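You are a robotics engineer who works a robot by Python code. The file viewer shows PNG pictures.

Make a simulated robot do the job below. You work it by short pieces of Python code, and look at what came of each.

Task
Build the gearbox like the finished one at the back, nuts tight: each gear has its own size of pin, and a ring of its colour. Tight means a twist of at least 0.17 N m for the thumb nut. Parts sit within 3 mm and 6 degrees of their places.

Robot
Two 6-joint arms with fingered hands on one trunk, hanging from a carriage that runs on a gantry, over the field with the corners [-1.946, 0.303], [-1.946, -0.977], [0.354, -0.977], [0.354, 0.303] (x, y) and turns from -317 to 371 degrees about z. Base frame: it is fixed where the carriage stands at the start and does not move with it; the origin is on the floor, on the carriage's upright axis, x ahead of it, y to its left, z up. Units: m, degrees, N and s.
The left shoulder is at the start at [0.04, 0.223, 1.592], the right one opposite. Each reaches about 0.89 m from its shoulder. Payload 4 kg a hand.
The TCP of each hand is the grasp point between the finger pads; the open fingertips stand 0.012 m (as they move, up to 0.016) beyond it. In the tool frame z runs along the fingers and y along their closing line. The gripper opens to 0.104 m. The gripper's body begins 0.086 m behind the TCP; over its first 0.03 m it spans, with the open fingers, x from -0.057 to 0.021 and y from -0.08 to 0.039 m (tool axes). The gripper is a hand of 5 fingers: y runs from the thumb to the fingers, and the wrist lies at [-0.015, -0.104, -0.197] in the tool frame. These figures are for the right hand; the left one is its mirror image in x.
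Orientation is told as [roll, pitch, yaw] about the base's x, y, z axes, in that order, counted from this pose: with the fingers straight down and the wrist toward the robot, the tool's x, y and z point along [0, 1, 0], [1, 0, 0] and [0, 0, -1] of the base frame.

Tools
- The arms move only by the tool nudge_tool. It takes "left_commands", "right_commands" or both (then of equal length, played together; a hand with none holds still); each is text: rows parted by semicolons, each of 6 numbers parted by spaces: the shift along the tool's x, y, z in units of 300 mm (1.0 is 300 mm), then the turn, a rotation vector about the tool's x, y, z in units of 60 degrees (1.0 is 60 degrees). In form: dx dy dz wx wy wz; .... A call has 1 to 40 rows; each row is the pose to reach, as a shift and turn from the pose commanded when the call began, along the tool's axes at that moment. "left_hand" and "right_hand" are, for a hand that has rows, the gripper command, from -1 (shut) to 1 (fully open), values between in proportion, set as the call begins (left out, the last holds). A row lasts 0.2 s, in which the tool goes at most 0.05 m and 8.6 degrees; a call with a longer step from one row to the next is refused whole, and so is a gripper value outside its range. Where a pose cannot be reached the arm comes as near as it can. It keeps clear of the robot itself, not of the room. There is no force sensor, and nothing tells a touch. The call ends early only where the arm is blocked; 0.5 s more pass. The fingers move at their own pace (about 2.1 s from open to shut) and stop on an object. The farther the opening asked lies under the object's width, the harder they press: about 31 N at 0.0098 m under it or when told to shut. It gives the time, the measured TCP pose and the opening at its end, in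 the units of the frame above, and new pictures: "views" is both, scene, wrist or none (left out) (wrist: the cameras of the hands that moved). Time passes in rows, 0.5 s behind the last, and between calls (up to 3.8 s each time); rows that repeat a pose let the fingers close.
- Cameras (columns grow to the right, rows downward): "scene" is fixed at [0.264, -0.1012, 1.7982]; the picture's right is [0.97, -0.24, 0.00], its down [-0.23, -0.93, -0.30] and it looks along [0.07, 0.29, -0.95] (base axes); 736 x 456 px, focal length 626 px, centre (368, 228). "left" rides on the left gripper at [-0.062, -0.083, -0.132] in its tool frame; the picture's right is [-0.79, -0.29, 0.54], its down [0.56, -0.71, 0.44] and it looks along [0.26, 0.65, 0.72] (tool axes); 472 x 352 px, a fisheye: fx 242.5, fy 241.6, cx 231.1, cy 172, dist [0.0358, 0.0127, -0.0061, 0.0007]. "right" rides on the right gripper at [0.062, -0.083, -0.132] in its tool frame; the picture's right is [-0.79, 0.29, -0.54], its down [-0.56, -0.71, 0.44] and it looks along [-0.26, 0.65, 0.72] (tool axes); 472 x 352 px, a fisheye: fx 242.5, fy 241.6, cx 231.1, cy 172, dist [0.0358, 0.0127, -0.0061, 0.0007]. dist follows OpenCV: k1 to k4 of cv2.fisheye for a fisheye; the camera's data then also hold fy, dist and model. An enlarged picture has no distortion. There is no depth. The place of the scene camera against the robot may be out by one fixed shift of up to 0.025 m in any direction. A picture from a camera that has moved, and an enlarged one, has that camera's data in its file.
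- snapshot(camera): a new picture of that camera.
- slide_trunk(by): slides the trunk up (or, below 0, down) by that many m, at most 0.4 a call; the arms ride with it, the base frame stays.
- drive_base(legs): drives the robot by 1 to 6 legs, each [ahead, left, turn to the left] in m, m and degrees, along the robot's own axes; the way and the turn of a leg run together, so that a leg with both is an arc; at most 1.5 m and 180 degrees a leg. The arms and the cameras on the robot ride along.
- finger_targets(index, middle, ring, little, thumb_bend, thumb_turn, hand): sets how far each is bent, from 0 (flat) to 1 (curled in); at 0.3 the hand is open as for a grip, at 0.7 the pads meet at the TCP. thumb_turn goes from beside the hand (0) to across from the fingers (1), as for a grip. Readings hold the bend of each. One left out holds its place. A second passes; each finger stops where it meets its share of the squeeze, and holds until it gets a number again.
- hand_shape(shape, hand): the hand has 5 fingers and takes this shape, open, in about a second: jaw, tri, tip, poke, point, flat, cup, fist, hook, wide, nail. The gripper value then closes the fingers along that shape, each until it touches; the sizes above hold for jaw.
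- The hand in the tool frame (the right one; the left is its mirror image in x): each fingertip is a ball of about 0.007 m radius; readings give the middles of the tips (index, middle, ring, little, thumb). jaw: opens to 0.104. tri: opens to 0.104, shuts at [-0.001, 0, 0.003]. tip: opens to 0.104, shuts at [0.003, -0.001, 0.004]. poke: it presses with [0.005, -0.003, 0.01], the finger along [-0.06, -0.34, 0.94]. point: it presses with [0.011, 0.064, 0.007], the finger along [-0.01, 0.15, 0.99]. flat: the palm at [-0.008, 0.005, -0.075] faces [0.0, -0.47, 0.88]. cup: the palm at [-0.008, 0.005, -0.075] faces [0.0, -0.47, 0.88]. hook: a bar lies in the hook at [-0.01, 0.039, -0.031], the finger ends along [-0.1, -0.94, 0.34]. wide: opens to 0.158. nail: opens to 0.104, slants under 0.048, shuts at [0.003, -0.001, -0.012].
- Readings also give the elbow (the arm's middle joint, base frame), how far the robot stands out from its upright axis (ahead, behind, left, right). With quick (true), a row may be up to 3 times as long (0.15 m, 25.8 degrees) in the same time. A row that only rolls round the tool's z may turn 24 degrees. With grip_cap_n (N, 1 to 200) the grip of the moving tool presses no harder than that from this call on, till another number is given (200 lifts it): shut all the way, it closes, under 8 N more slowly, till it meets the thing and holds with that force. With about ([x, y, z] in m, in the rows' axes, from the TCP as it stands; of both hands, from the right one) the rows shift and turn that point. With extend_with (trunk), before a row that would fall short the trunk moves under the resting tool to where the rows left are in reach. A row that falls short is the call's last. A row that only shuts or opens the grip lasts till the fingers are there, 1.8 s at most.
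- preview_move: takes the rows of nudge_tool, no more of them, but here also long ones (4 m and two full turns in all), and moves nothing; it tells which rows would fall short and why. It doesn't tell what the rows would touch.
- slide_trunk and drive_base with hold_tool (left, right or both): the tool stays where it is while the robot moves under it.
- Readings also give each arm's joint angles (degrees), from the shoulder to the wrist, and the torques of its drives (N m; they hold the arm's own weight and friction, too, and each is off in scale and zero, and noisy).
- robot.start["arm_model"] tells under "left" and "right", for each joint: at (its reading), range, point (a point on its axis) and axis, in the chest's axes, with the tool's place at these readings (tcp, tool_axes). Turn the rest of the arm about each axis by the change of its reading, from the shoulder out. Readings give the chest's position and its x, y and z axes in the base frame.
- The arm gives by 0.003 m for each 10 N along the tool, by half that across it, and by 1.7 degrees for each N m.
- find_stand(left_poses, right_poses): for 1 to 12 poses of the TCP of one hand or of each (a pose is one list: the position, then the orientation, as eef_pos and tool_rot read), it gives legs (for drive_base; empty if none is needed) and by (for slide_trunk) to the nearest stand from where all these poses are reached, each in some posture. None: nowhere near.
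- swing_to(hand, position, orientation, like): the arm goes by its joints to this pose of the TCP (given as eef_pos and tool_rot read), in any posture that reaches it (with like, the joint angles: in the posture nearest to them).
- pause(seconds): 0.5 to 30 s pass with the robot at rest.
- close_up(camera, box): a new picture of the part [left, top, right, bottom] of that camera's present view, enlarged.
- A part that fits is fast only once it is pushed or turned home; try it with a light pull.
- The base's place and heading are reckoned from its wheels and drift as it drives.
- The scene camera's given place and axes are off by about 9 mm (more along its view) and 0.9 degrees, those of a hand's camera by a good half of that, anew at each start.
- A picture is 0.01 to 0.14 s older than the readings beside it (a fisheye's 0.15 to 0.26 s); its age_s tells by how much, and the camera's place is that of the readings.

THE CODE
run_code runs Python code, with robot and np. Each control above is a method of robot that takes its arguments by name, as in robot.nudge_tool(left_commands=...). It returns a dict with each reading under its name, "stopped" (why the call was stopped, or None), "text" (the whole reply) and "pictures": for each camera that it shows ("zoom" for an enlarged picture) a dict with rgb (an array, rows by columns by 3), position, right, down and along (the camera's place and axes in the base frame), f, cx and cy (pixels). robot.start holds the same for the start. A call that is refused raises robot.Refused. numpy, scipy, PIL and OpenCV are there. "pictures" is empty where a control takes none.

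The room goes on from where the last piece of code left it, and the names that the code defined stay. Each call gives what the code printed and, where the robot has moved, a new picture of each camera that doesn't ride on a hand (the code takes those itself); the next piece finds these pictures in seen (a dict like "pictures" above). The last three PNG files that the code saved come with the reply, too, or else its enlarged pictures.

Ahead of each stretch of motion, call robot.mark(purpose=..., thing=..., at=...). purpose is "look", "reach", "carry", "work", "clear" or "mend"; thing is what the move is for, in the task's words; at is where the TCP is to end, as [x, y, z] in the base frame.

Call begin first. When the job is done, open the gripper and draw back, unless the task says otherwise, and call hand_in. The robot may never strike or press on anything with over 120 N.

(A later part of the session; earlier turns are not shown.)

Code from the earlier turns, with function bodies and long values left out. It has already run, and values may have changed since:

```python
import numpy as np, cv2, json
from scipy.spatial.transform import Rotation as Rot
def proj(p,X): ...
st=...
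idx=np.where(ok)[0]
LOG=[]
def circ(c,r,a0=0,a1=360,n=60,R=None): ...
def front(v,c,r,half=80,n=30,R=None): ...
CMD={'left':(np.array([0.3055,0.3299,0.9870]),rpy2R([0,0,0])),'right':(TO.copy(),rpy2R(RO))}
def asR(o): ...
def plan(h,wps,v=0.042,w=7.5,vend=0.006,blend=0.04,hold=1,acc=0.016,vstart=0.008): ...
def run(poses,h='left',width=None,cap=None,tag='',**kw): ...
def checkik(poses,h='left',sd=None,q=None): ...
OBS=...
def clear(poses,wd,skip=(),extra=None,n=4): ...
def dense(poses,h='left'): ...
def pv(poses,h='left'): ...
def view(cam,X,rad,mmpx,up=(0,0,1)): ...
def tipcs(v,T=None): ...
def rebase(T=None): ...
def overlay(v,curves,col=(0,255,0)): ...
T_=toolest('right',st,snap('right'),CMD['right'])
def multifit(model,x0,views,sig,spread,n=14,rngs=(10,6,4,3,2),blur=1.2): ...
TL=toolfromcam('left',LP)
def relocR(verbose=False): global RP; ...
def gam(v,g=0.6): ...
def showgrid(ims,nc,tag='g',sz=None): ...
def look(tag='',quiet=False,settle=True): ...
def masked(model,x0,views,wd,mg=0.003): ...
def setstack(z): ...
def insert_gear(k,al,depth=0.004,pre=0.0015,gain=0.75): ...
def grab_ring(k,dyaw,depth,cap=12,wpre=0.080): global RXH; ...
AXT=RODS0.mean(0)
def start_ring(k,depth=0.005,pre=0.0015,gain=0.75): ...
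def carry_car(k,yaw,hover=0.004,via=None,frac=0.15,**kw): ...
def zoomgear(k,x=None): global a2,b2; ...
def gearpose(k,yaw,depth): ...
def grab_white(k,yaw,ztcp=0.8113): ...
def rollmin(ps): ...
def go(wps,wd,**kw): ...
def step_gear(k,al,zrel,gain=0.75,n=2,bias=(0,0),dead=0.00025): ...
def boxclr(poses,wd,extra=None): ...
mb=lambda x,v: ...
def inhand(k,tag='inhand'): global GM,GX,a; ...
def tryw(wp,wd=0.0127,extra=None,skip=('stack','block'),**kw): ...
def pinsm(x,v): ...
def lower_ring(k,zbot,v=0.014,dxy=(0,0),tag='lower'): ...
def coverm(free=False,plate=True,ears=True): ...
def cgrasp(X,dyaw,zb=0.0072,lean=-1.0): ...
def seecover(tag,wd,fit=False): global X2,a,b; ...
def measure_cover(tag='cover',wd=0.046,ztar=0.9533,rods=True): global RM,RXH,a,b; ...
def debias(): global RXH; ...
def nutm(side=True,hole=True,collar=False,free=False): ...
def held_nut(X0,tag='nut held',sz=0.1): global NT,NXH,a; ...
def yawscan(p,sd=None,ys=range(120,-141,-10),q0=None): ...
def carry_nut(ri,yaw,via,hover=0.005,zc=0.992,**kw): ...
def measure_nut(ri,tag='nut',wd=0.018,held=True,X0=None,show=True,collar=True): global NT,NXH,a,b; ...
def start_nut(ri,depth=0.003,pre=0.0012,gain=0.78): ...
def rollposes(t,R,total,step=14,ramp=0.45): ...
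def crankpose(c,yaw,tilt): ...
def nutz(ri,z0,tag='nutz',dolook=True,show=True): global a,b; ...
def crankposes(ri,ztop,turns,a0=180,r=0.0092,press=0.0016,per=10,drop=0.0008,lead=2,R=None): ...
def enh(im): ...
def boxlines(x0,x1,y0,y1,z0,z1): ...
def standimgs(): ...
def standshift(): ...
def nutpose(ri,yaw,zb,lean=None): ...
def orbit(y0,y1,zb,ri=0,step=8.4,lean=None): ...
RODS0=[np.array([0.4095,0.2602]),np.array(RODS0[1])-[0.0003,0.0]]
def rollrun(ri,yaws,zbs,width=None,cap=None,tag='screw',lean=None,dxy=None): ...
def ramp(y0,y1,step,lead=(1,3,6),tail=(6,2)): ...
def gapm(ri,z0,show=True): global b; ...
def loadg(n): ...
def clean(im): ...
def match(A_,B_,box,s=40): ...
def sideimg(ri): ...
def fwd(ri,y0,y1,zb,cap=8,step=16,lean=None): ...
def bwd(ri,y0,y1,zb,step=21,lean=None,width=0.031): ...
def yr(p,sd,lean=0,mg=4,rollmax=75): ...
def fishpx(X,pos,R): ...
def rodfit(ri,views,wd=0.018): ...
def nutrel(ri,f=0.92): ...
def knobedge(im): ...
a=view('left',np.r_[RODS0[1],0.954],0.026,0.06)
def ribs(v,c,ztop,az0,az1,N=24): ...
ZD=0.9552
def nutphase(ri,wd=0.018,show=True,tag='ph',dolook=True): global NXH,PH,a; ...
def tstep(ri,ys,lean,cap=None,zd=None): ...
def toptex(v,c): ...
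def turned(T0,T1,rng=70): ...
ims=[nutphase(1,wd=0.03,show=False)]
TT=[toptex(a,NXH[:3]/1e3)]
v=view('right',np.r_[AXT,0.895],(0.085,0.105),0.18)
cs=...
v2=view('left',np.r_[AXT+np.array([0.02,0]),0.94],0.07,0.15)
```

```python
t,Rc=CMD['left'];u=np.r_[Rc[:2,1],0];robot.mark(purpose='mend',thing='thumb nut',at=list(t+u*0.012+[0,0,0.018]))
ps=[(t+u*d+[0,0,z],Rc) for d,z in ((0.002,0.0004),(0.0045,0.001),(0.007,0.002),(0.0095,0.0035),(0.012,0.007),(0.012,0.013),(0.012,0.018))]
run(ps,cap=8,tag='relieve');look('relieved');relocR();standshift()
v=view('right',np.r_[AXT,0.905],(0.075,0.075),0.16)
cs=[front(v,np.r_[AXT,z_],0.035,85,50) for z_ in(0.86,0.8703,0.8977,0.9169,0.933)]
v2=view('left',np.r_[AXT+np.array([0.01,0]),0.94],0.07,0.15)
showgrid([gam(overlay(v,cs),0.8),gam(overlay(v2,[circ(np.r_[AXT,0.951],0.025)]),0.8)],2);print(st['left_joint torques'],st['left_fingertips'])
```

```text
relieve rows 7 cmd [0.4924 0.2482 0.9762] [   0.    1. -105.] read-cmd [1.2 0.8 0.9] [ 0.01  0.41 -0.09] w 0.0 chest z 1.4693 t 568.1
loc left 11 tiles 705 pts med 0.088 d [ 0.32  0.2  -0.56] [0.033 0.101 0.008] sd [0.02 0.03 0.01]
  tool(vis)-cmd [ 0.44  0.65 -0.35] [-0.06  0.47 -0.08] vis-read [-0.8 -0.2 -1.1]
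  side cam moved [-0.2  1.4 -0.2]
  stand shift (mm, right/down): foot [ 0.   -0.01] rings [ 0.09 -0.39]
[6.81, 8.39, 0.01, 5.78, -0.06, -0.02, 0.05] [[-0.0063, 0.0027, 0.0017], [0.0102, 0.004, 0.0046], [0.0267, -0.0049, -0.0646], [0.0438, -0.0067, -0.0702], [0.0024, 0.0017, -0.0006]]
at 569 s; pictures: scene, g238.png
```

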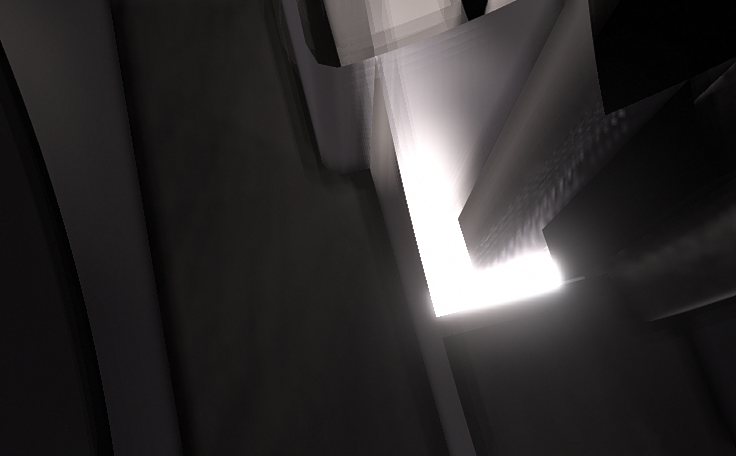

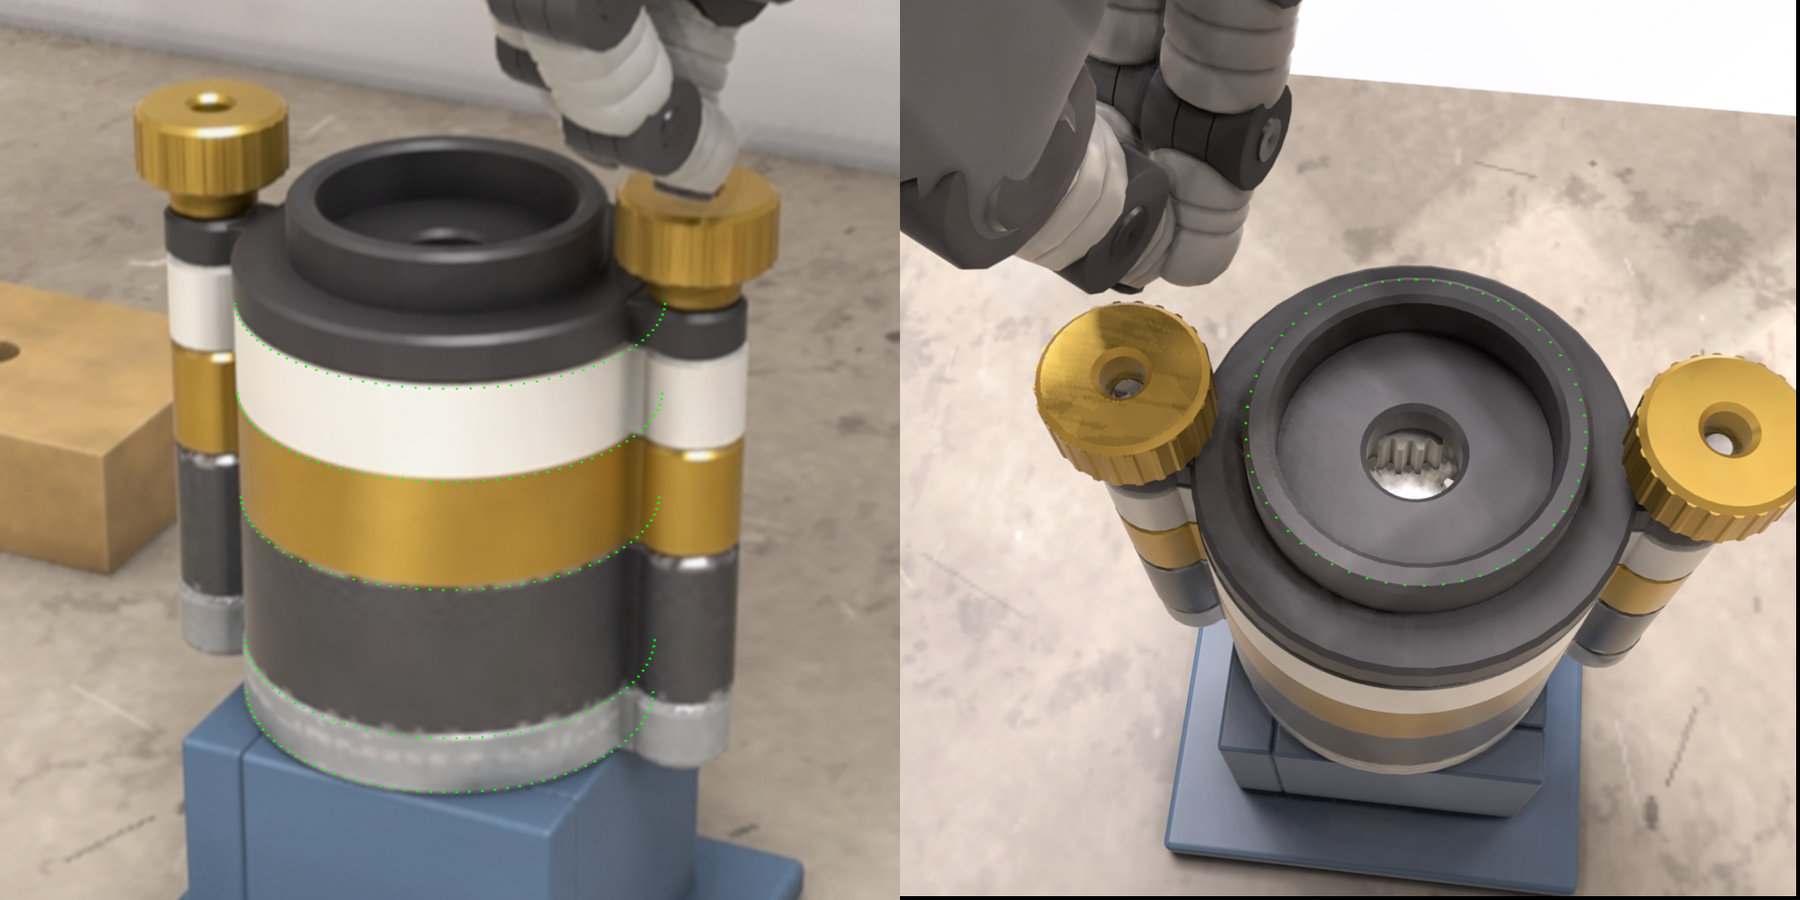

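```python
print(type(LOG[-1]),len(LOG),LOG[-1][0],type(LOG[-1][1]))
am=robot.start['arm_model']['left'];print(am if not isinstance(am,dict) else {k_:v_ for k_,v_ in am.items()})
for i in range(len(LOG)-45,len(LOG)):
    s=LOG[i][1]
    try: print(i,LOG[i][0],s['time'],s['left_tool_rot'][2],s['left_gripper_width'],s['left_joint torques'])
    except Exception as e: print(i,LOG[i][0],e);break
```

```text
<class 'tuple'> 337 pause <class 'dict'>
{'at': [-33.37, 17.88, 0.0, 123.48, 7.45, -52.46, 12.35], 'range': [[-66.0, 170.0], [-23.0, 147.0], [0.0, 0.0], [2.0, 144.0], [-164.0, 164.0], [-115.0, 115.0], [-172.0, 172.0]], 'point': [[0.04, 0.1523, 0.0], [0.04, 0.223, 0.0], [-0.014, 0.2547, -0.082], [-0.1148, 0.3287, -0.2901], [-0.0167, 0.3197, -0.3214], [0.2009, 0.3452, -0.3176], [0.234, 0.3452, -0.3615]], 'axis': [[0.0, -1.0, 0.0], [0.8352, 0.0, -0.55], [0.0, 0.0, 0.0], [-0.1689, -0.9517, -0.2565], [-0.9853, 0.1694, 0.0203], [-0.1706, -0.9769, -0.129], [-0.6019, -0.0003, 0.7985]], 'slides': [False, False, False, False, False, False, False], 'tcp': [0.3054, 0.3303, -0.5148], 'tool_axes': [[-0.0003, 1.0, 0.0002], [1.0, 0.0003, 0.0001], [0.0001, 0.0002, -1.0]]}
292 pause 484.1 102.1 0.0168 [6.0, -0.27, -0.08, 7.12, -1.58, -0.05, 0.03]
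293 start thread 486.3 58.1 0.0153 [2.6, 0.75, 0.02, 7.54, -1.31, 0.48, 0.05]
294 pause 486.8 58.1 0.0153 [3.15, 0.49, 0.04, 7.41, -1.5, 0.41, 0.08]
295 back 488.9 111.9 0.0314 [6.01, -0.11, -0.16, 6.92, -1.53, -0.07, -0.02]
296 pause 489.4 111.7 0.0314 [6.11, 0.02, 0.0, 6.89, -1.45, -0.12, 0.04]
297 screw 493.2 -112.0 0.0165 [8.08, 6.68, -0.02, 7.18, 0.93, -0.05, 0.07]
298 back 496.4 112.0 0.032 [6.63, 0.12, -0.02, 6.71, -1.53, -0.22, 0.0]
299 screw 500.2 -112.1 0.0187 [7.44, 7.67, -0.02, 6.18, 0.13, 0.19, 0.03]
300 pause 500.7 -112.0 0.0187 [7.68, 7.42, -0.01, 6.03, -0.1, -0.09, 0.06]
301 back 504.0 111.9 0.0302 [6.53, -0.12, 0.0, 6.79, -1.49, -0.22, 0.0]
302 screw 508.3 -112.2 0.0168 [7.26, 7.86, 0.01, 5.94, -0.08, -0.16, 0.07]
303 pause 508.8 -112.1 0.0168 [6.83, 8.07, -0.03, 6.32, -0.11, -0.04, 0.07]
304 back 512.0 111.8 0.031 [6.12, 0.73, -0.04, 6.65, -1.41, -0.05, 0.0]
305 screw 516.4 -112.3 0.0152 [5.91, 7.95, 0.02, 5.98, -0.1, -0.36, 0.12]
306 back 519.6 112.0 0.0318 [5.97, 0.62, -0.01, 6.76, -1.53, -0.31, 0.01]
307 screw 523.8 -112.3 0.0188 [5.84, 7.86, 0.0, 5.6, -0.11, -0.7, 0.1]
308 pause 524.3 -112.3 0.0188 [5.92, 7.83, -0.01, 5.58, -0.08, -0.81, 0.14]
309 back 527.4 112.1 0.0316 [5.83, 0.52, -0.11, 6.5, -1.37, -0.41, -0.01]
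310 screw 531.3 -112.1 0.0165 [5.55, 8.01, 0.05, 5.57, 0.08, -1.08, 0.23]
311 back 534.4 111.8 0.0308 [6.32, -0.22, 0.02, 6.7, -1.48, -0.38, 0.03]
312 screw 538.7 -112.3 0.0167 [5.45, 8.03, -0.01, 5.14, -0.25, -0.42, 0.12]
313 pause 539.2 -112.2 0.016 [5.43, 7.88, 0.01, 5.22, -0.26, -0.5, 0.1]
314 back 542.1 61.8 0.0329 [3.53, 0.6, -0.07, 7.28, -1.47, 0.34, -0.01]
315 screw 545.9 -106.3 0.0163 [6.27, 7.55, -0.02, 4.45, -0.65, 0.24, -0.22]
316 pause 546.4 -106.3 0.0168 [5.75, 7.84, -0.04, 4.81, -0.43, 0.18, -0.13]
317 back 548.4 -52.1 0.0302 [2.76, 9.34, -0.03, 5.72, -0.34, 0.57, 0.0]
318 pause 548.9 -52.1 0.0302 [3.16, 9.14, -0.02, 5.91, -0.43, 0.48, 0.04]
319 tighten 551.5 -57.9 0.0163 [5.42, 9.46, 0.02, 6.29, -0.54, 0.82, -0.12]
320 pause 552.0 -57.9 0.0162 [5.46, 10.07, 0.03, 6.64, -0.67, 0.99, -0.07]
321 tighten 553.0 -68.6 0.0163 [5.87, 10.19, 0.01, 5.94, -0.54, 0.31, -0.21]
322 pause 553.5 -68.5 0.0164 [5.33, 11.2, -0.1, 6.44, -0.66, 0.55, -0.17]
323 tighten 554.5 -79.9 0.0164 [6.72, 10.17, -0.02, 6.56, -0.01, 0.7, -0.14]
324 pause 555.0 -79.7 0.0164 [7.24, 9.17, -0.03, 6.67, 0.07, 0.53, -0.1]
325 tighten 556.3 -92.8 0.0137 [5.29, 8.55, -0.05, 6.44, 0.67, -0.24, -0.08]
326 pause 556.8 -92.8 0.0137 [5.28, 8.41, -0.01, 6.41, 0.66, -0.52, -0.01]
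327 tighten 557.7 -104.8 0.0138 [6.76, 8.02, 0.0, 6.63, 0.79, -0.85, -0.04]
328 pause 558.2 -104.8 0.0137 [6.48, 8.22, 0.0, 6.78, 0.78, -0.88, -0.01]
329 back 561.1 -56.4 0.0293 [3.79, 8.79, -0.02, 5.58, -0.42, 0.36, 0.01]
330 pause 561.6 -56.4 0.0293 [3.66, 8.89, 0.04, 5.91, -0.34, 0.44, 0.03]
331 tighten 564.1 -92.4 0.0157 [4.56, 8.07, -0.01, 6.38, 1.1, -1.09, 0.03]
332 pause 564.6 -92.3 0.0157 [3.81, 8.64, 0.01, 6.61, 1.14, -0.96, 0.06]
333 tighten 565.7 -105.2 0.0092 [6.64, 12.12, 0.0, 4.47, -2.11, -0.94, 0.11]
334 pause 566.2 -105.2 0.0041 [5.77, 13.17, -0.04, 4.0, -2.27, -0.79, 0.05]
335 relieve 568.1 -105.1 0.0 [6.41, 9.18, -0.07, 6.0, 0.06, 0.09, 0.06]
336 pause 568.6 -105.1 0.0 [6.81, 8.39, 0.01, 5.78, -0.06, -0.02, 0.05]
at 569 s; pictures: none, as the robot has not moved
```

```python
def jac(s):
    q=np.array(s['left_joint angles']);P=[np.array(p,float) for p in am['point']];A_=[np.array(x,float) for x in am['axis']];tcp=np.array(am['tcp'],float)
    for i in range(7):
        if i==2: continue
        R=Rot.from_rotvec(A_[i]/np.linalg.norm(A_[i])*np.radians(q[i]-am['at'][i])).as_matrix()
        for j in range(i+1,7): P[j]=P[i]+R@(P[j]-P[i]);A_[j]=R@A_[j]
        tcp=P[i]+R@(tcp-P[i])
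    tcp=tcp+[0,0,-0.003]
    return np.array([np.r_[np.cross(A_[i],tcp-P[i]),A_[i]] for i in (0,1,3,4,5,6)])
def wrench(il,iu):
    tq=lambda I:np.mean([np.array(LOG[i][1]['left_joint torques'])[[0,1,3,4,5,6]] for i in I],0)
    d=tq(il)-tq(iu);J=jac(LOG[il[0]][1]);sg=np.array([0.8,0.8,0.5,0.12,0.12,0.05]);pr=np.diag([1/30,1/30,1/30,1/0.06,1/0.06,1/1.])
    A_=np.vstack([J/sg[:,None],pr]);x=np.linalg.lstsq(A_,np.r_[d/sg,np.zeros(6)],rcond=None)[0];C=np.linalg.inv(A_.T@A_)
    print(il,'F',x[:3].round(1),'M',x[3:].round(2),'sd Mz %.2f'%np.sqrt(C[5,5]),'res',(d-J@x).round(2))
for il in ([299,300],[302,303],[307,308],[310],[312,313],[315,316],[327,328],[333,334]): wrench(il,[335,336])
wrench([319,320],[329,330])
```

```text
[299, 300] F [ 0.3 -0.2  0.6] M [ 0.01  0.   -0.01] sd Mz 0.06 res [ 0.63 -1.21 -0.02 -0.04 -0.04  0.  ]
[302, 303] F [-0.3  0.3  0.9] M [ 0.01  0.   -0.01] sd Mz 0.06 res [ 0.32 -1.1   0.12 -0.05 -0.03  0.  ]
[307, 308] F [-3.   0.8  0.8] M [ 0.01  0.   -0.08] sd Mz 0.06 res [ 0.57 -1.42  0.06 -0.06 -0.04  0.  ]
[310] F [-4.6  0.6  2.1] M [ 0.01  0.   -0.03] sd Mz 0.06 res [ 0.7  -1.26 -0.04 -0.05 -0.04  0.  ]
[312, 313] F [-2.   1.  -1.7] M [ 0.01  0.   -0.02] sd Mz 0.06 res [ 0.31 -1.12  0.13 -0.05 -0.03  0.  ]
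[315, 316] F [ 1.3  1.1 -6. ] M [ 0.01  0.   -0.16] sd Mz 0.06 res [ 0.38 -0.94  0.06 -0.04 -0.03  0.  ]
[327, 328] F [-3.4 -1.7  4.4] M [-0.    0.   -0.32] sd Mz 0.07 res [ 0.53 -0.35 -0.19 -0.   -0.02  0.  ]
[333, 334] F [-1.2  9.6 -0.1] M [ 0.01  0.   -0.02] sd Mz 0.07 res [ 0.21 -0.71  0.14 -0.03 -0.02  0.  ]
[319, 320] F [1.9 0.7 2.6] M [-0.    0.   -0.08] sd Mz 0.07 res [ 0.01  0.25 -0.07  0.02  0.   -0.  ]
at 569 s; pictures: none, as the robot has not moved
```

```python
def feats(s):
    q=np.array(s['left_joint angles']);P=[np.array(p,float) for p in am['point']];A_=[np.array(x,float) for x in am['axis']];Rl=[np.eye(3) for _ in range(7)]
    for i in range(7):
        if i==2: continue
        R=Rot.from_rotvec(A_[i]/np.linalg.norm(A_[i])*np.radians(q[i]-am['at'][i])).as_matrix()
        for j in range(i,7):
            Rl[j]=R@Rl[j]
            if j>i: P[j]=P[i]+R@(P[j]-P[i]);A_[j]=R@A_[j]
    g=np.array([0,0,1.]);js=(0,1,3,4,5,6)
    return [np.r_[1,np.concatenate([np.cross(Rl[k_].T,g)@A_[i] for k_ in js if k_>=i])] for i in js]
from collections import Counter
print(Counter(l[0].split()[0] for l in LOG))
idx=[i for i,l in enumerate(LOG) if 'left_joint torques' in l[1] and (l[0].split()[0] in('back','reach','carry','up','wind','relieve','lift','release','to','shape','slide','drive','down'))]
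F_=[feats(LOG[i][1]) for i in idx];T_=np.array([np.array(LOG[i][1]['left_joint torques'])[[0,1,3,4,5,6]] for i in idx]);GW=[]
for j in range(6):
    A_=np.array([f[j] for f in F_]);w_=np.ones(len(A_))
    for it in range(5):
        x=np.linalg.solve(A_.T@(A_*w_[:,None])+1e-5*np.eye(A_.shape[1]),A_.T@(T_[:,j]*w_));r_=T_[:,j]-A_@x;s_=1.48*np.median(np.abs(r_));w_=1/(1+(r_/(2.5*s_))**2)
    GW.append(x);print(j,len(A_),'sd %.3f'%s_)
def twist(S):
    d=np.mean([np.array(s['left_joint torques'])[[0,1,3,4,5,6]]-[f@w_ for f,w_ in zip(feats(s),GW)] for s in S],0)
    J=jac(S[0]);sg=np.array([0.8,0.8,0.5,0.1,0.1,0.035]);pr=np.diag([1/30,1/30,1/30,1/0.06,1/0.06,1/1.])
    A_=np.vstack([J/sg[:,None],pr]);x=np.linalg.lstsq(A_,np.r_[d/sg,np.zeros(6)],rcond=None)[0];return x
for i in range(len(LOG)-1,200,-1):
    if LOG[i][0] in('screw','tighten') or i in(317,329,335):
        S=[LOG[i][1]]+([LOG[i+1][1]] if i+1<len(LOG) and LOG[i+1][0]=='pause' else []);x=twist(S);print(i,LOG[i][0],LOG[i][1]['time'],LOG[i][1]['left_tool_rot'][2],'F',x[:3].round(1),'twist cw %.2f'%-x[5])
```

```text
Traceback (most recent call last):
  File "code282", line 12, in <module>
    print(Counter(l[0].split()[0] for l in LOG))
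          ~~~~~~~^^^^^^^^^^^^^^^^^^^^^^^^^^^^^^
  File "code282", line 12, in <genexpr>
    print(Counter(l[0].split()[0] for l in LOG))
                  ~~~~~~~~~~~~^^^
IndexError: list index out of range
at 569 s; pictures: none, as the robot has not moved
```

```python
tg=lambda l:(l[0].split() or [''])[0]
idx=[i for i,l in enumerate(LOG) if 'left_joint torques' in l[1] and tg(l) in('back','reach','carry','up','wind','relieve','lift','release','to','shape','slide','drive','down')]
F_=[feats(LOG[i][1]) for i in idx];T_=np.array([np.array(LOG[i][1]['left_joint torques'])[[0,1,3,4,5,6]] for i in idx]);GW=[]
for j in range(6):
    A_=np.array([f[j] for f in F_]);w_=np.ones(len(A_))
    for it in range(5):
        x=np.linalg.solve(A_.T@(A_*w_[:,None])+1e-5*np.eye(A_.shape[1]),A_.T@(T_[:,j]*w_));r_=T_[:,j]-A_@x;s_=1.48*np.median(np.abs(r_));w_=1/(1+(r_/(2.5*s_))**2)
    GW.append(x);print(j,len(A_),'sd %.3f'%s_)
def twist(S):
    d=np.mean([np.array(s['left_joint torques'])[[0,1,3,4,5,6]]-[f@w_ for f,w_ in zip(feats(s),GW)] for s in S],0)
    J=jac(S[0]);sg=np.array([0.8,0.8,0.5,0.1,0.1,0.035]);pr=np.diag([1/30,1/30,1/30,1/0.06,1/0.06,1/1.])
    A_=np.vstack([J/sg[:,None],pr]);x=np.linalg.lstsq(A_,np.r_[d/sg,np.zeros(6)],rcond=None)[0];return x
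for i in range(240,len(LOG)):
    if LOG[i][0] in('screw','tighten') or i in(317,329,335):
        S=[LOG[i][1]]+([LOG[i+1][1]] if i+1<len(LOG) and LOG[i+1][0]=='pause' else []);x=twist(S);print(i,LOG[i][0],LOG[i][1]['time'],LOG[i][1]['left_tool_rot'][2],'F',x[:3].round(1),'twist cw %.2f'%-x[5])
```

```text
0 117 sd 0.332
1 117 sd 0.329
2 117 sd 0.188
3 117 sd 0.066
4 117 sd 0.080
5 117 sd 0.037
246 screw 391.6 -79.8 F [ 0.1 -0.5 -0.3] twist cw -0.04
260 screw 418.7 -104.3 F [ 0.3 -0.1  0.1] twist cw -0.01
266 screw 427.7 -104.1 F [ 2.2 -1.4  1.7] twist cw -0.01
268 screw 434.7 -104.3 F [-0.   1.5 -2.5] twist cw -0.01
270 screw 441.6 -104.4 F [-1.  -0.9  0.6] twist cw -0.01
273 screw 449.2 -104.3 F [-0.8 -2.9  0.5] twist cw 0.09
275 screw 456.2 -104.3 F [ 0.2  0.1 -3. ] twist cw -0.00
278 screw 464.3 -104.1 F [ 1.1 -2.4 -4.5] twist cw 0.08
297 screw 493.2 -112.0 F [-0.6 -4.1  3.2] twist cw -0.01
299 screw 500.2 -112.1 F [ 0.5 -0.9 -0.4] twist cw -0.05
302 screw 508.3 -112.2 F [-0.  -0.3 -0.3] twist cw -0.05
305 screw 516.4 -112.3 F [-1.3 -0.2 -0.7] twist cw -0.06
307 screw 523.8 -112.3 F [-2.8  0.2 -0.3] twist cw 0.02
310 screw 531.3 -112.1 F [-4.4 -0.1  1. ] twist cw -0.03
312 screw 538.7 -112.3 F [-1.8  0.4 -2.8] twist cw -0.04
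315 screw 545.9 -106.3 F [ 1.4  0.5 -6.6] twist cw 0.11
317 back 548.4 -52.1 F [ 0.2 -0.5 -0.7] twist cw 0.03
319 tighten 551.5 -57.9 F [2.  0.5 1.9] twist cw 0.10
321 tighten 553.0 -68.6 F [0.9 1.7 2.6] twist cw 0.23
323 tighten 554.5 -79.9 F [ 2.1 -0.8  1.6] twist cw 0.14
325 tighten 556.3 -92.8 F [-1.9 -2.5  0.6] twist cw 0.23
327 tighten 557.7 -104.8 F [-3.2 -2.2  3.5] twist cw 0.28
329 back 561.1 -56.4 F [-0.  -0.2 -0.5] twist cw 0.03
331 tighten 564.1 -92.4 F [-5.  -3.4  2.1] twist cw 0.29
333 tighten 565.7 -105.2 F [-0.9  9.2 -1. ] twist cw -0.03
335 relieve 568.1 -105.1 F [ 0.2 -0.3 -0.5] twist cw -0.03
at 569 s; pictures: none, as the robot has not moved
```

```python
def nutpos(ri):
    X0=np.r_[RODS0[ri]*1e3,959.0,0,0];c=X0[:3]/1e3-[0,0,0.008];va=view('left',c,0.022,0.06);vb=view('right',c,0.022,0.06);m=nutm()
    x=multifit(masked(m,X0,[va,vb],st['left_gripper_width']),X0,[va,vb],[2,2,1,.3,.3],[.4,.4,.3,.1,.1],n=8,rngs=(12,6,4,3,2));return x,[gam(overlay(v,m(x,v)),0.8) for v in(va,vb)]
xl,i1=nutpos(0);xr,i2=nutpos(1);showgrid(i1+i2,2)
```

```text
multifit score 10.92 [409.57 261.03 959.29   0.3   -0.09]
multifit score 10.06 [495.59 261.41 959.08   0.04  -0.28]
at 569 s; pictures: g239.png
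```

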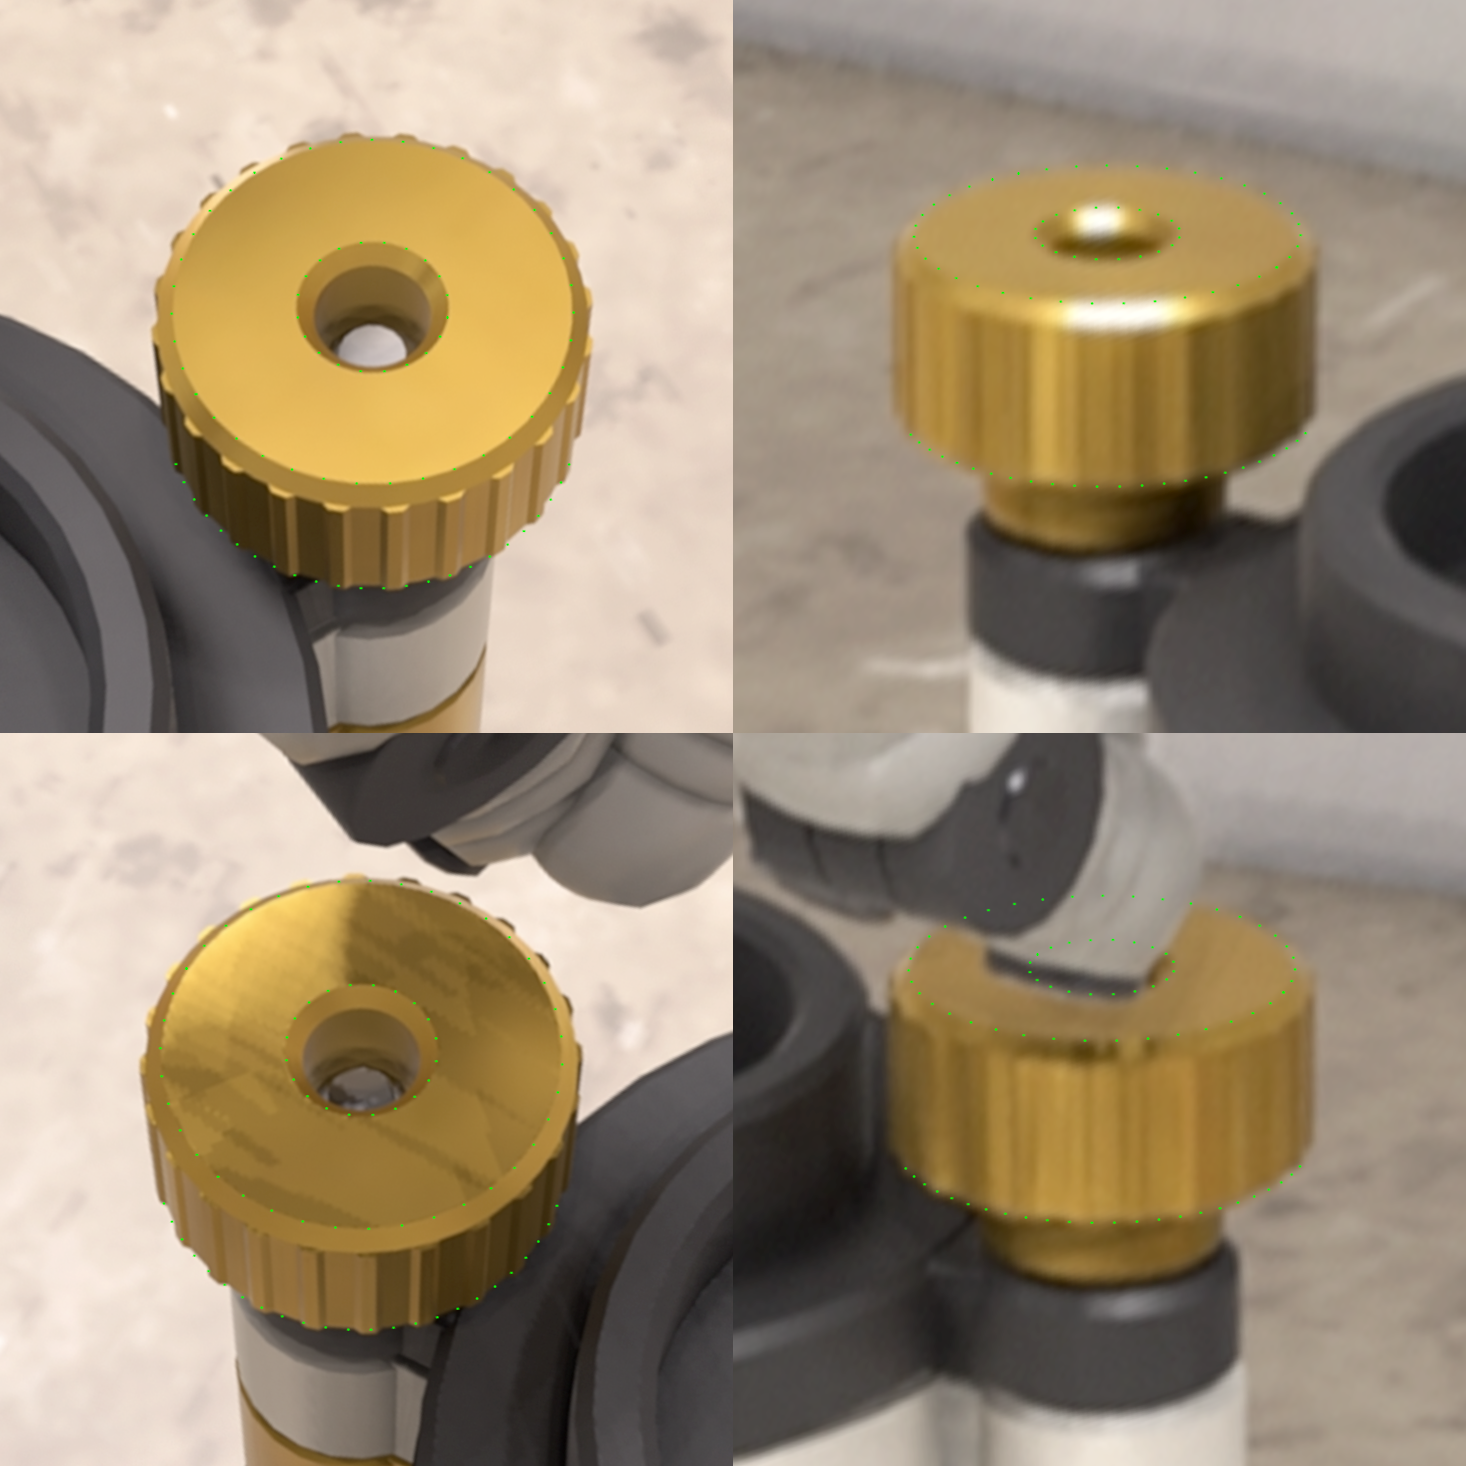

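```python
RODS0=[xl[:2]/1e3,xr[:2]/1e3];OBS['nutL']=(*RODS0[0],0.0128,0.959);OBS['nutR']=(*RODS0[1],0.0128,0.959);SREF=standimgs()
rebase();ZD=0.9543;g_,Rg=nutpose(0,-73,ZD,-1.0);p0,R0=CMD['left']
robot.mark(purpose='work',thing='thumb nut',at=list(g_))
wp=[(np.r_[0.45,0.257,0.980],asR(-88)),(g_+[0,0,0.021],Rg),(g_,Rg)]
ps=plan('left',wp,blend=[0.02,0.008],hold=0,v=0.025,acc=0.008,vend=0.003);print(len(ps),rollmin(ps));checkik(ps);clear(dense(ps),0.03);tx=pv(ps);assert 'fall short' not in tx
run(ps,width=0.031,cap=12,tag='reach nutL');nutphase(0,wd=0.031);print(twist([LOG[-1][1],LOG[-2][1]]).round(2))
```

```text
9 [37.9 42.9 49.8 57.  63.6 68.8 66.  62.3 60.4]
ik: err 0.0000 margin 18.8 maxstep 13.2 min|j6| 40 end [-41.  60. 121.  82. -46. -66.]
clear: collar 0.8(middle), nutL 3.4(thumb), stack 5.4(middle), nutR 7.0(thumb)
reach nutL rows 9 cmd [0.4094 0.2605 0.9573] [  0.  -1. -73.] read-cmd [-0.1  0.4  0.4] [ 0.15 -0.16 -0.1 ] w 0.03 chest z 1.4693 t 571.0
  tool(vis)-cmd [-0.39 -0.65  0.25] [ 0.05 -0.2  -0.09] vis-read [-0.3 -0.7 -0.1]
multifit score 7.21 [409.62 260.96 958.99   0.     0.  ]
  nut in tool [ 0.9 -0.8 -1.4] rib phase 9.8 amp 0.028 | hand yaw -73.09 w 0.03 tips [-0.0082, 0.0227, 0.0044] [0.0106, 0.0225, 0.0046] [-0.0001, -0.023, 0.0026] j [-0.21, 0.28, 0.05]
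[-0.44  0.51  2.02  0.   -0.    0.01]
at 571 s; pictures: scene, g240.png
```

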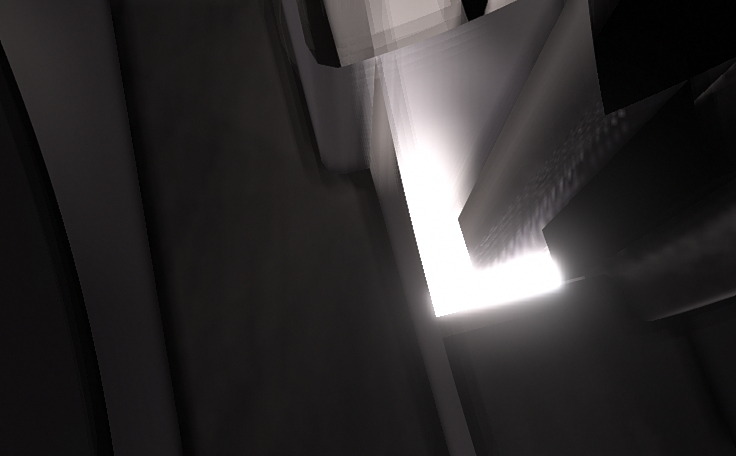

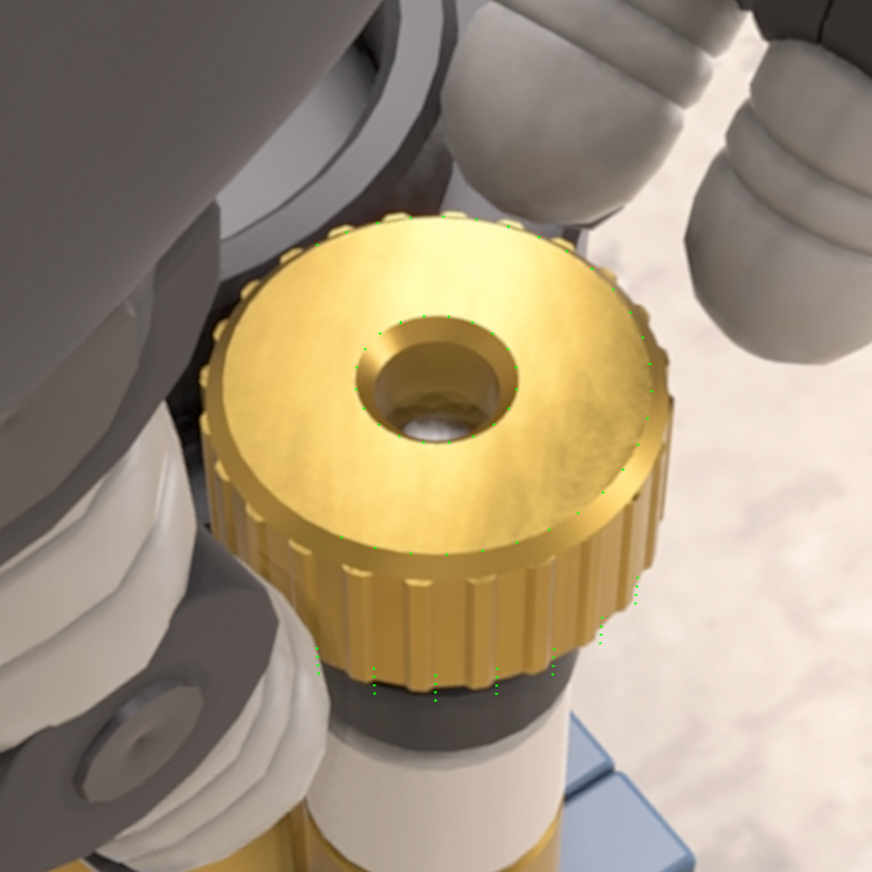

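```python
ZD=0.9537;ims=[]
def tstep2(ri,ys,lean,cap=None):
    im=tstep(ri,ys,lean,cap=cap);x=twist([LOG[-1][1],LOG[-2][1]]);print('  F',x[:3].round(1),'TWIST %.2f'%-x[5]);return im,-x[5]
for ys,cap in (([-73,-73.5,-75,-79,-86,-92,-95],24),([-99,-104,-107],None),([-111,-116,-119],None)):
    im,tw=tstep2(0,ys,-1.0,cap);ims.append(im)
    if tw>=0.28 or st['left_fingertips'][4][0]<-0.004: break
showgrid(ims,3)
```

```text
tighten rows 7 read-cmd [0.9 0.3 0.2] [ 0.07 -0.41  0.21] w 0.0135 chest 1.4693 t 574.1 None
  tool(vis)-cmd [ 0.7  -0.17 -0.08] [ 0.12 -0.31  0.31] vis-read [ 0.1 -0.5 -0.3]
multifit score 6.94 [409.55 261.03 958.99   0.     0.  ]
  nut in tool [-0.4 -0.5 -2.4] rib phase 7.7 amp 0.030 | hand yaw -94.69 w 0.0131 tips [-0.007, 0.0154, 0.0036] [0.0098, 0.0126, 0.0043] [-0.0004, -0.0167, 0.0031] j [0.6, 0.19, -0.05]
  side cam moved [-0.1  0.4 -0. ]
  stand shift (mm, right/down): foot [0.11 0.16] rings [0.01 0.02]
  F [-0.2 -2.7  2.3] TWIST 0.15
tighten rows 3 read-cmd [0.6 0.2 0.4] [ 0.17 -0.47  0.41] w 0.013 chest 1.4693 t 575.6 None
  tool(vis)-cmd [ 0.57 -0.49  0.07] [ 0.22 -0.29  0.49] vis-read [-0.1 -0.6 -0.3]
multifit score 5.68 [409.52 260.88 959.     0.     0.  ]
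  nut in tool [-0.4 -0.6 -2.2] rib phase 11.6 amp 0.032 | hand yaw -106.52 w 0.0131 tips [-0.007, 0.0154, 0.0036] [0.0101, 0.0118, 0.0041] [0.0, -0.0169, 0.0041] j [0.85, -0.22, -0.06]
  side cam moved [ 0.  -0.1 -0. ]
  stand shift (mm, right/down): foot [0.11 0.17] rings [-0.08  0.07]
  F [-0.7 -2.5  3.7] TWIST 0.18
tighten rows 3 read-cmd [1.  0.2 0.5] [ 0.12 -0.41  0.6 ] w 0.0131 chest 1.4693 t 577.0 None
  tool(vis)-cmd [ 0.72 -0.4   0.13] [ 0.25 -0.28  0.55] vis-read [-0.2 -0.7 -0.4]
multifit score 5.05 [409.86 261.2  958.99   0.     0.  ]
  nut in tool [-0.3 -0.7 -2.2] rib phase 1.7 amp 0.033 | hand yaw -118.45 w 0.0131 tips [-0.007, 0.0154, 0.0036] [0.0101, 0.0118, 0.0041] [0.0, -0.0169, 0.0041] j [0.92, -0.92, -0.01]
  side cam moved [ 0.4 -0.1  0.2]
  stand shift (mm, right/down): foot [0.15 0.17] rings [-0.08  0.33]
  F [-2.8 -2.5  4.2] TWIST 0.26
at 578 s; pictures: scene, g241.png
```

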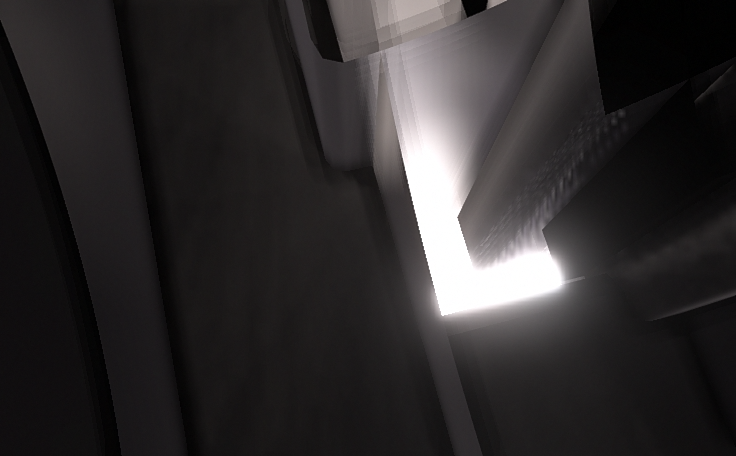

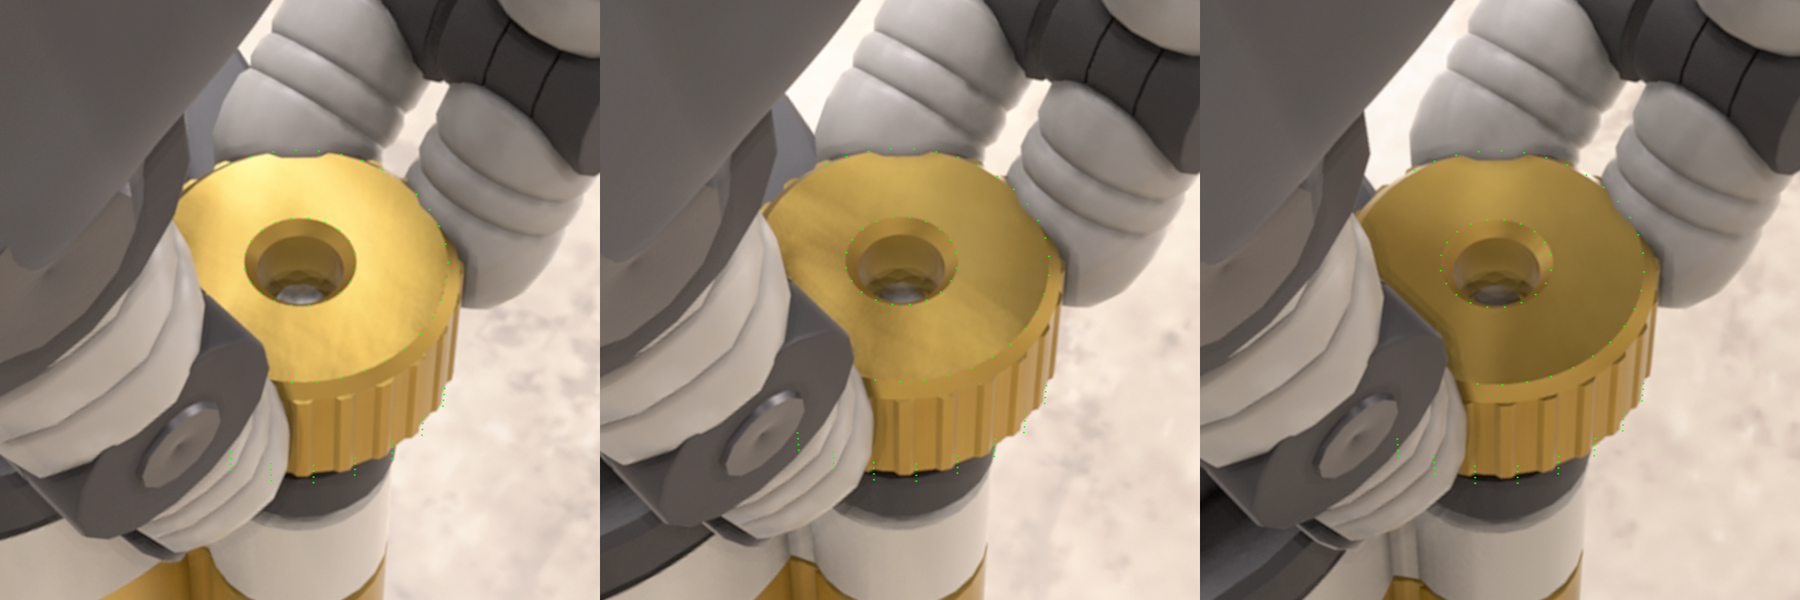

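```python
rollrun(0,[-119,-117,-110,-98,-87,-82,-81],ZD,width=0.029,cap=12,tag='back',lean=-1.0)
nutphase(0,wd=0.03,show=False);print(twist([LOG[-1][1],LOG[-2][1]]).round(2));ims=[]
ZD=0.9537-max(0,(TL[1].T@(NXH[:3]/1e3-TL[0]))[2]+0.0022)
for ys,cap in (([-81,-81.5,-83,-87,-93,-97,-99],25),([-102,-106,-108],None),([-110,-113,-115],None)):
    im,tw=tstep2(0,ys,-1.0,cap);ims.append(im)
    if tw>=0.29 or st['left_fingertips'][4][0]<-0.0035: break
showgrid(ims,3)
```

```text
back rows 7 read-cmd [ 0.1 -0.4  0.7] [ 0.24 -0.26  0.2 ] w 0.0293 chest 1.4693 t 580.2 None
  tool(vis)-cmd [ 0.22 -0.31  0.64] [ 0.21 -0.21  0.17] vis-read [ 0.4 -0.2  0. ]
multifit score 7.34 [409.87 261.17 958.99   0.     0.  ]
  nut in tool [ 0.5 -0.9 -1.7] rib phase 2.0 amp 0.027 | hand yaw -80.83 w 0.0293 tips [-0.0071, 0.0221, 0.004] [0.0102, 0.0223, 0.0033] [0.0, -0.0234, 0.0028] j [-0.11, 0.14, 0.02]
[ 0.04 -0.44 -0.27 -0.   -0.   -0.04]
tighten rows 7 read-cmd [1.9 0.8 1.9] [ 0.35 -0.36  0.3 ] w 0.0142 chest 1.4693 t 582.9 None
  tool(vis)-cmd [ 1.38 -0.23  0.44] [ 0.34 -0.31  0.25] vis-read [-0.3 -1.  -1.5]
multifit score 6.99 [409.8  261.25 958.98   0.     0.  ]
  nut in tool [-0.9 -0.7 -2.4] rib phase 13.9 amp 0.034 | hand yaw -98.76 w 0.0142 tips [-0.0072, 0.016, 0.0037] [0.0103, 0.013, 0.0035] [-0.0028, -0.0169, 0.003] j [0.91, -0.25, -0.08]
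  side cam moved [-0.1  0.4 -0.1]
  stand shift (mm, right/down): foot [0.14 0.16] rings [0.04 0.43]
  F [-2.  -3.3  0.1] TWIST 0.24
tighten rows 3 read-cmd [0.7 0.6 1. ] [ 0.29 -0.41  0.5 ] w 0.0141 chest 1.4693 t 584.5 None
  tool(vis)-cmd [0.45 0.19 0.45] [ 0.38 -0.32  0.55] vis-read [ 0.1 -0.7 -0.6]
multifit score 5.03 [409.79 261.23 958.99  -0.     0.  ]
  nut in tool [ 0.1 -0.4 -2.4] rib phase 13.9 amp 0.032 | hand yaw -107.45 w 0.0138 tips [-0.0072, 0.016, 0.0037] [0.0103, 0.013, 0.0035] [0.0002, -0.0166, 0.0025] j [0.76, 0.15, -0.22]
  side cam moved [-0.4 -0.  -0.2]
  stand shift (mm, right/down): foot [0.11 0.15] rings [0.06 0.44]
  F [ 0.3 -3.1 -0.2] TWIST 0.31
at 585 s; pictures: scene, g242.png
```

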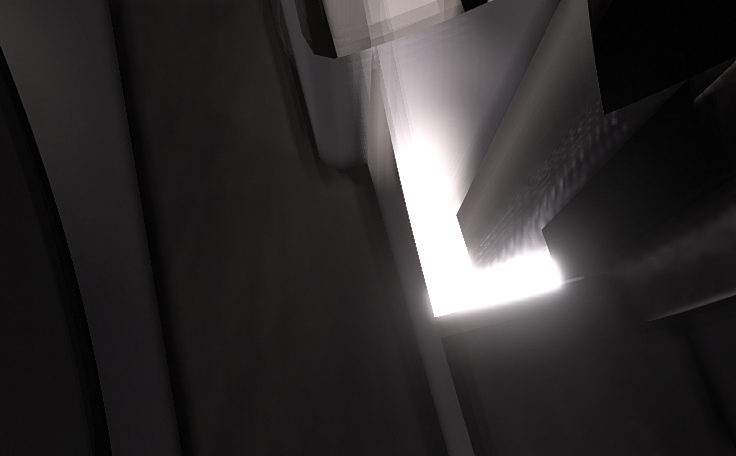

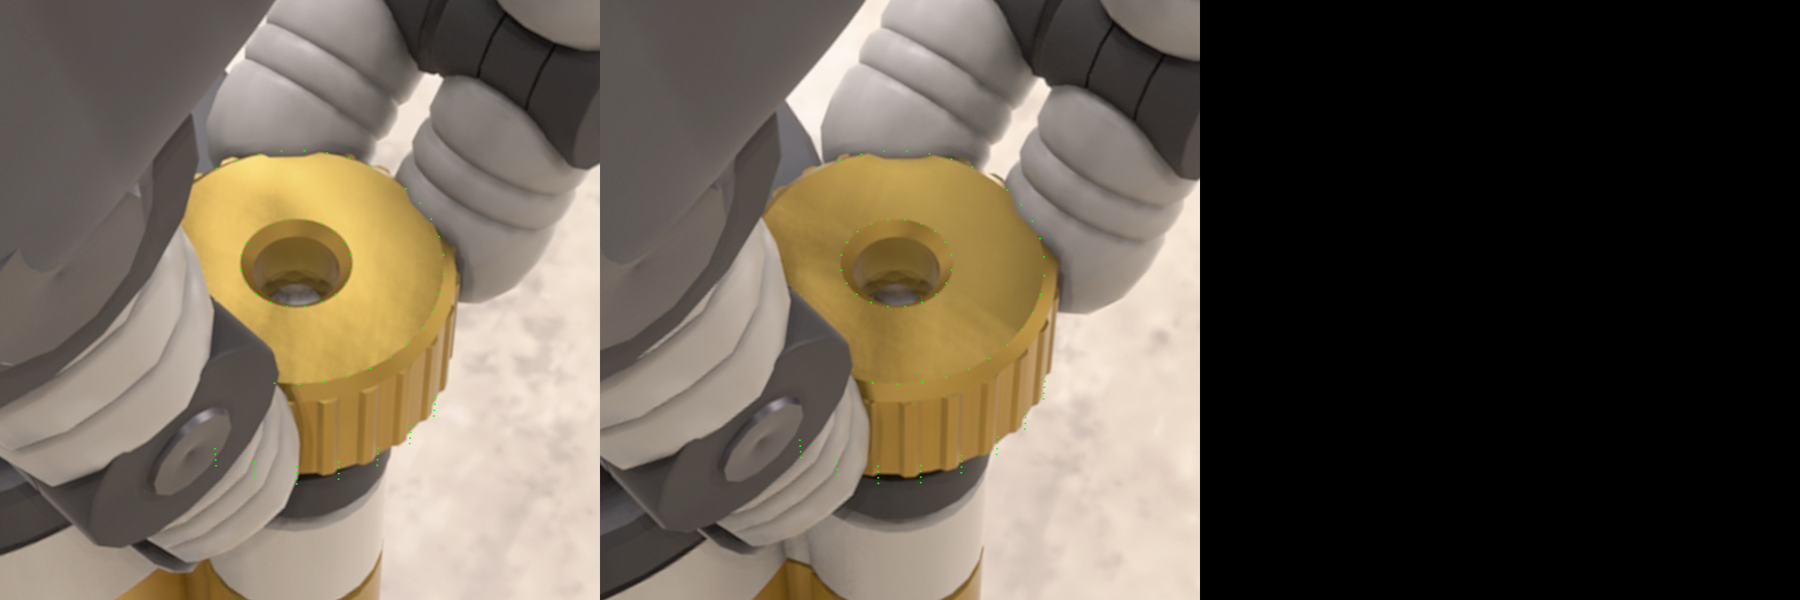

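```python
p0,R0=CMD['left'];g_,Rg=nutpose(1,-70,0.9535,-1.0);robot.mark(purpose='work',thing='thumb nut',at=list(g_))
ps=[(p0,R0)]+plan('left',[(p0+[0,0,0.024],R0),(g_+[0,0,0.024],Rg),(g_,Rg)],blend=[0.009,0.009],hold=0,v=0.025,acc=0.008,vend=0.003,vstart=0.005)
checkik(ps);clear(dense(ps),0.03);tx=pv(ps);assert 'fall short' not in tx
run(ps,width=0.030,cap=12,tag='reach nutR');nutphase(1,wd=0.031);print(twist([LOG[-1][1],LOG[-2][1]]).round(2))
```

```text
ik: err 0.0000 margin 25.2 maxstep 5.7 min|j6| 64 end [-20.  44. 112.  75. -67. -64.]
clear: nutR 3.4(thumb), nutL 3.4(thumb), stack 6.1(thumb), collar 7.8(thumb)
reach nutR rows 12 cmd [0.4955 0.2609 0.9565] [  0.  -1. -70.] read-cmd [-0.8 -0.6  2.4] [ 0.03 -0.09  0.  ] w 0.0316 chest z 1.4693 t 588.8
  tool(vis)-cmd [-0.45 -1.36  1.08] [-0.01  0.05  0.12] vis-read [ 0.4 -0.6 -1.3]
multifit score 7.14 [495.94 259.92 958.99   0.     0.  ]
  nut in tool [ 1.  -0.  -1.4] rib phase 2.5 amp 0.068 | hand yaw -69.88 w 0.0316 tips [-0.0072, 0.0226, 0.0036] [0.0098, 0.0221, 0.0045] [-0.0006, -0.0232, 0.0029] j [-0.15, 0.27, 0.05]
[-0.06 -0.21  0.05 -0.   -0.    0.03]
at 589 s; pictures: scene, g243.png
```

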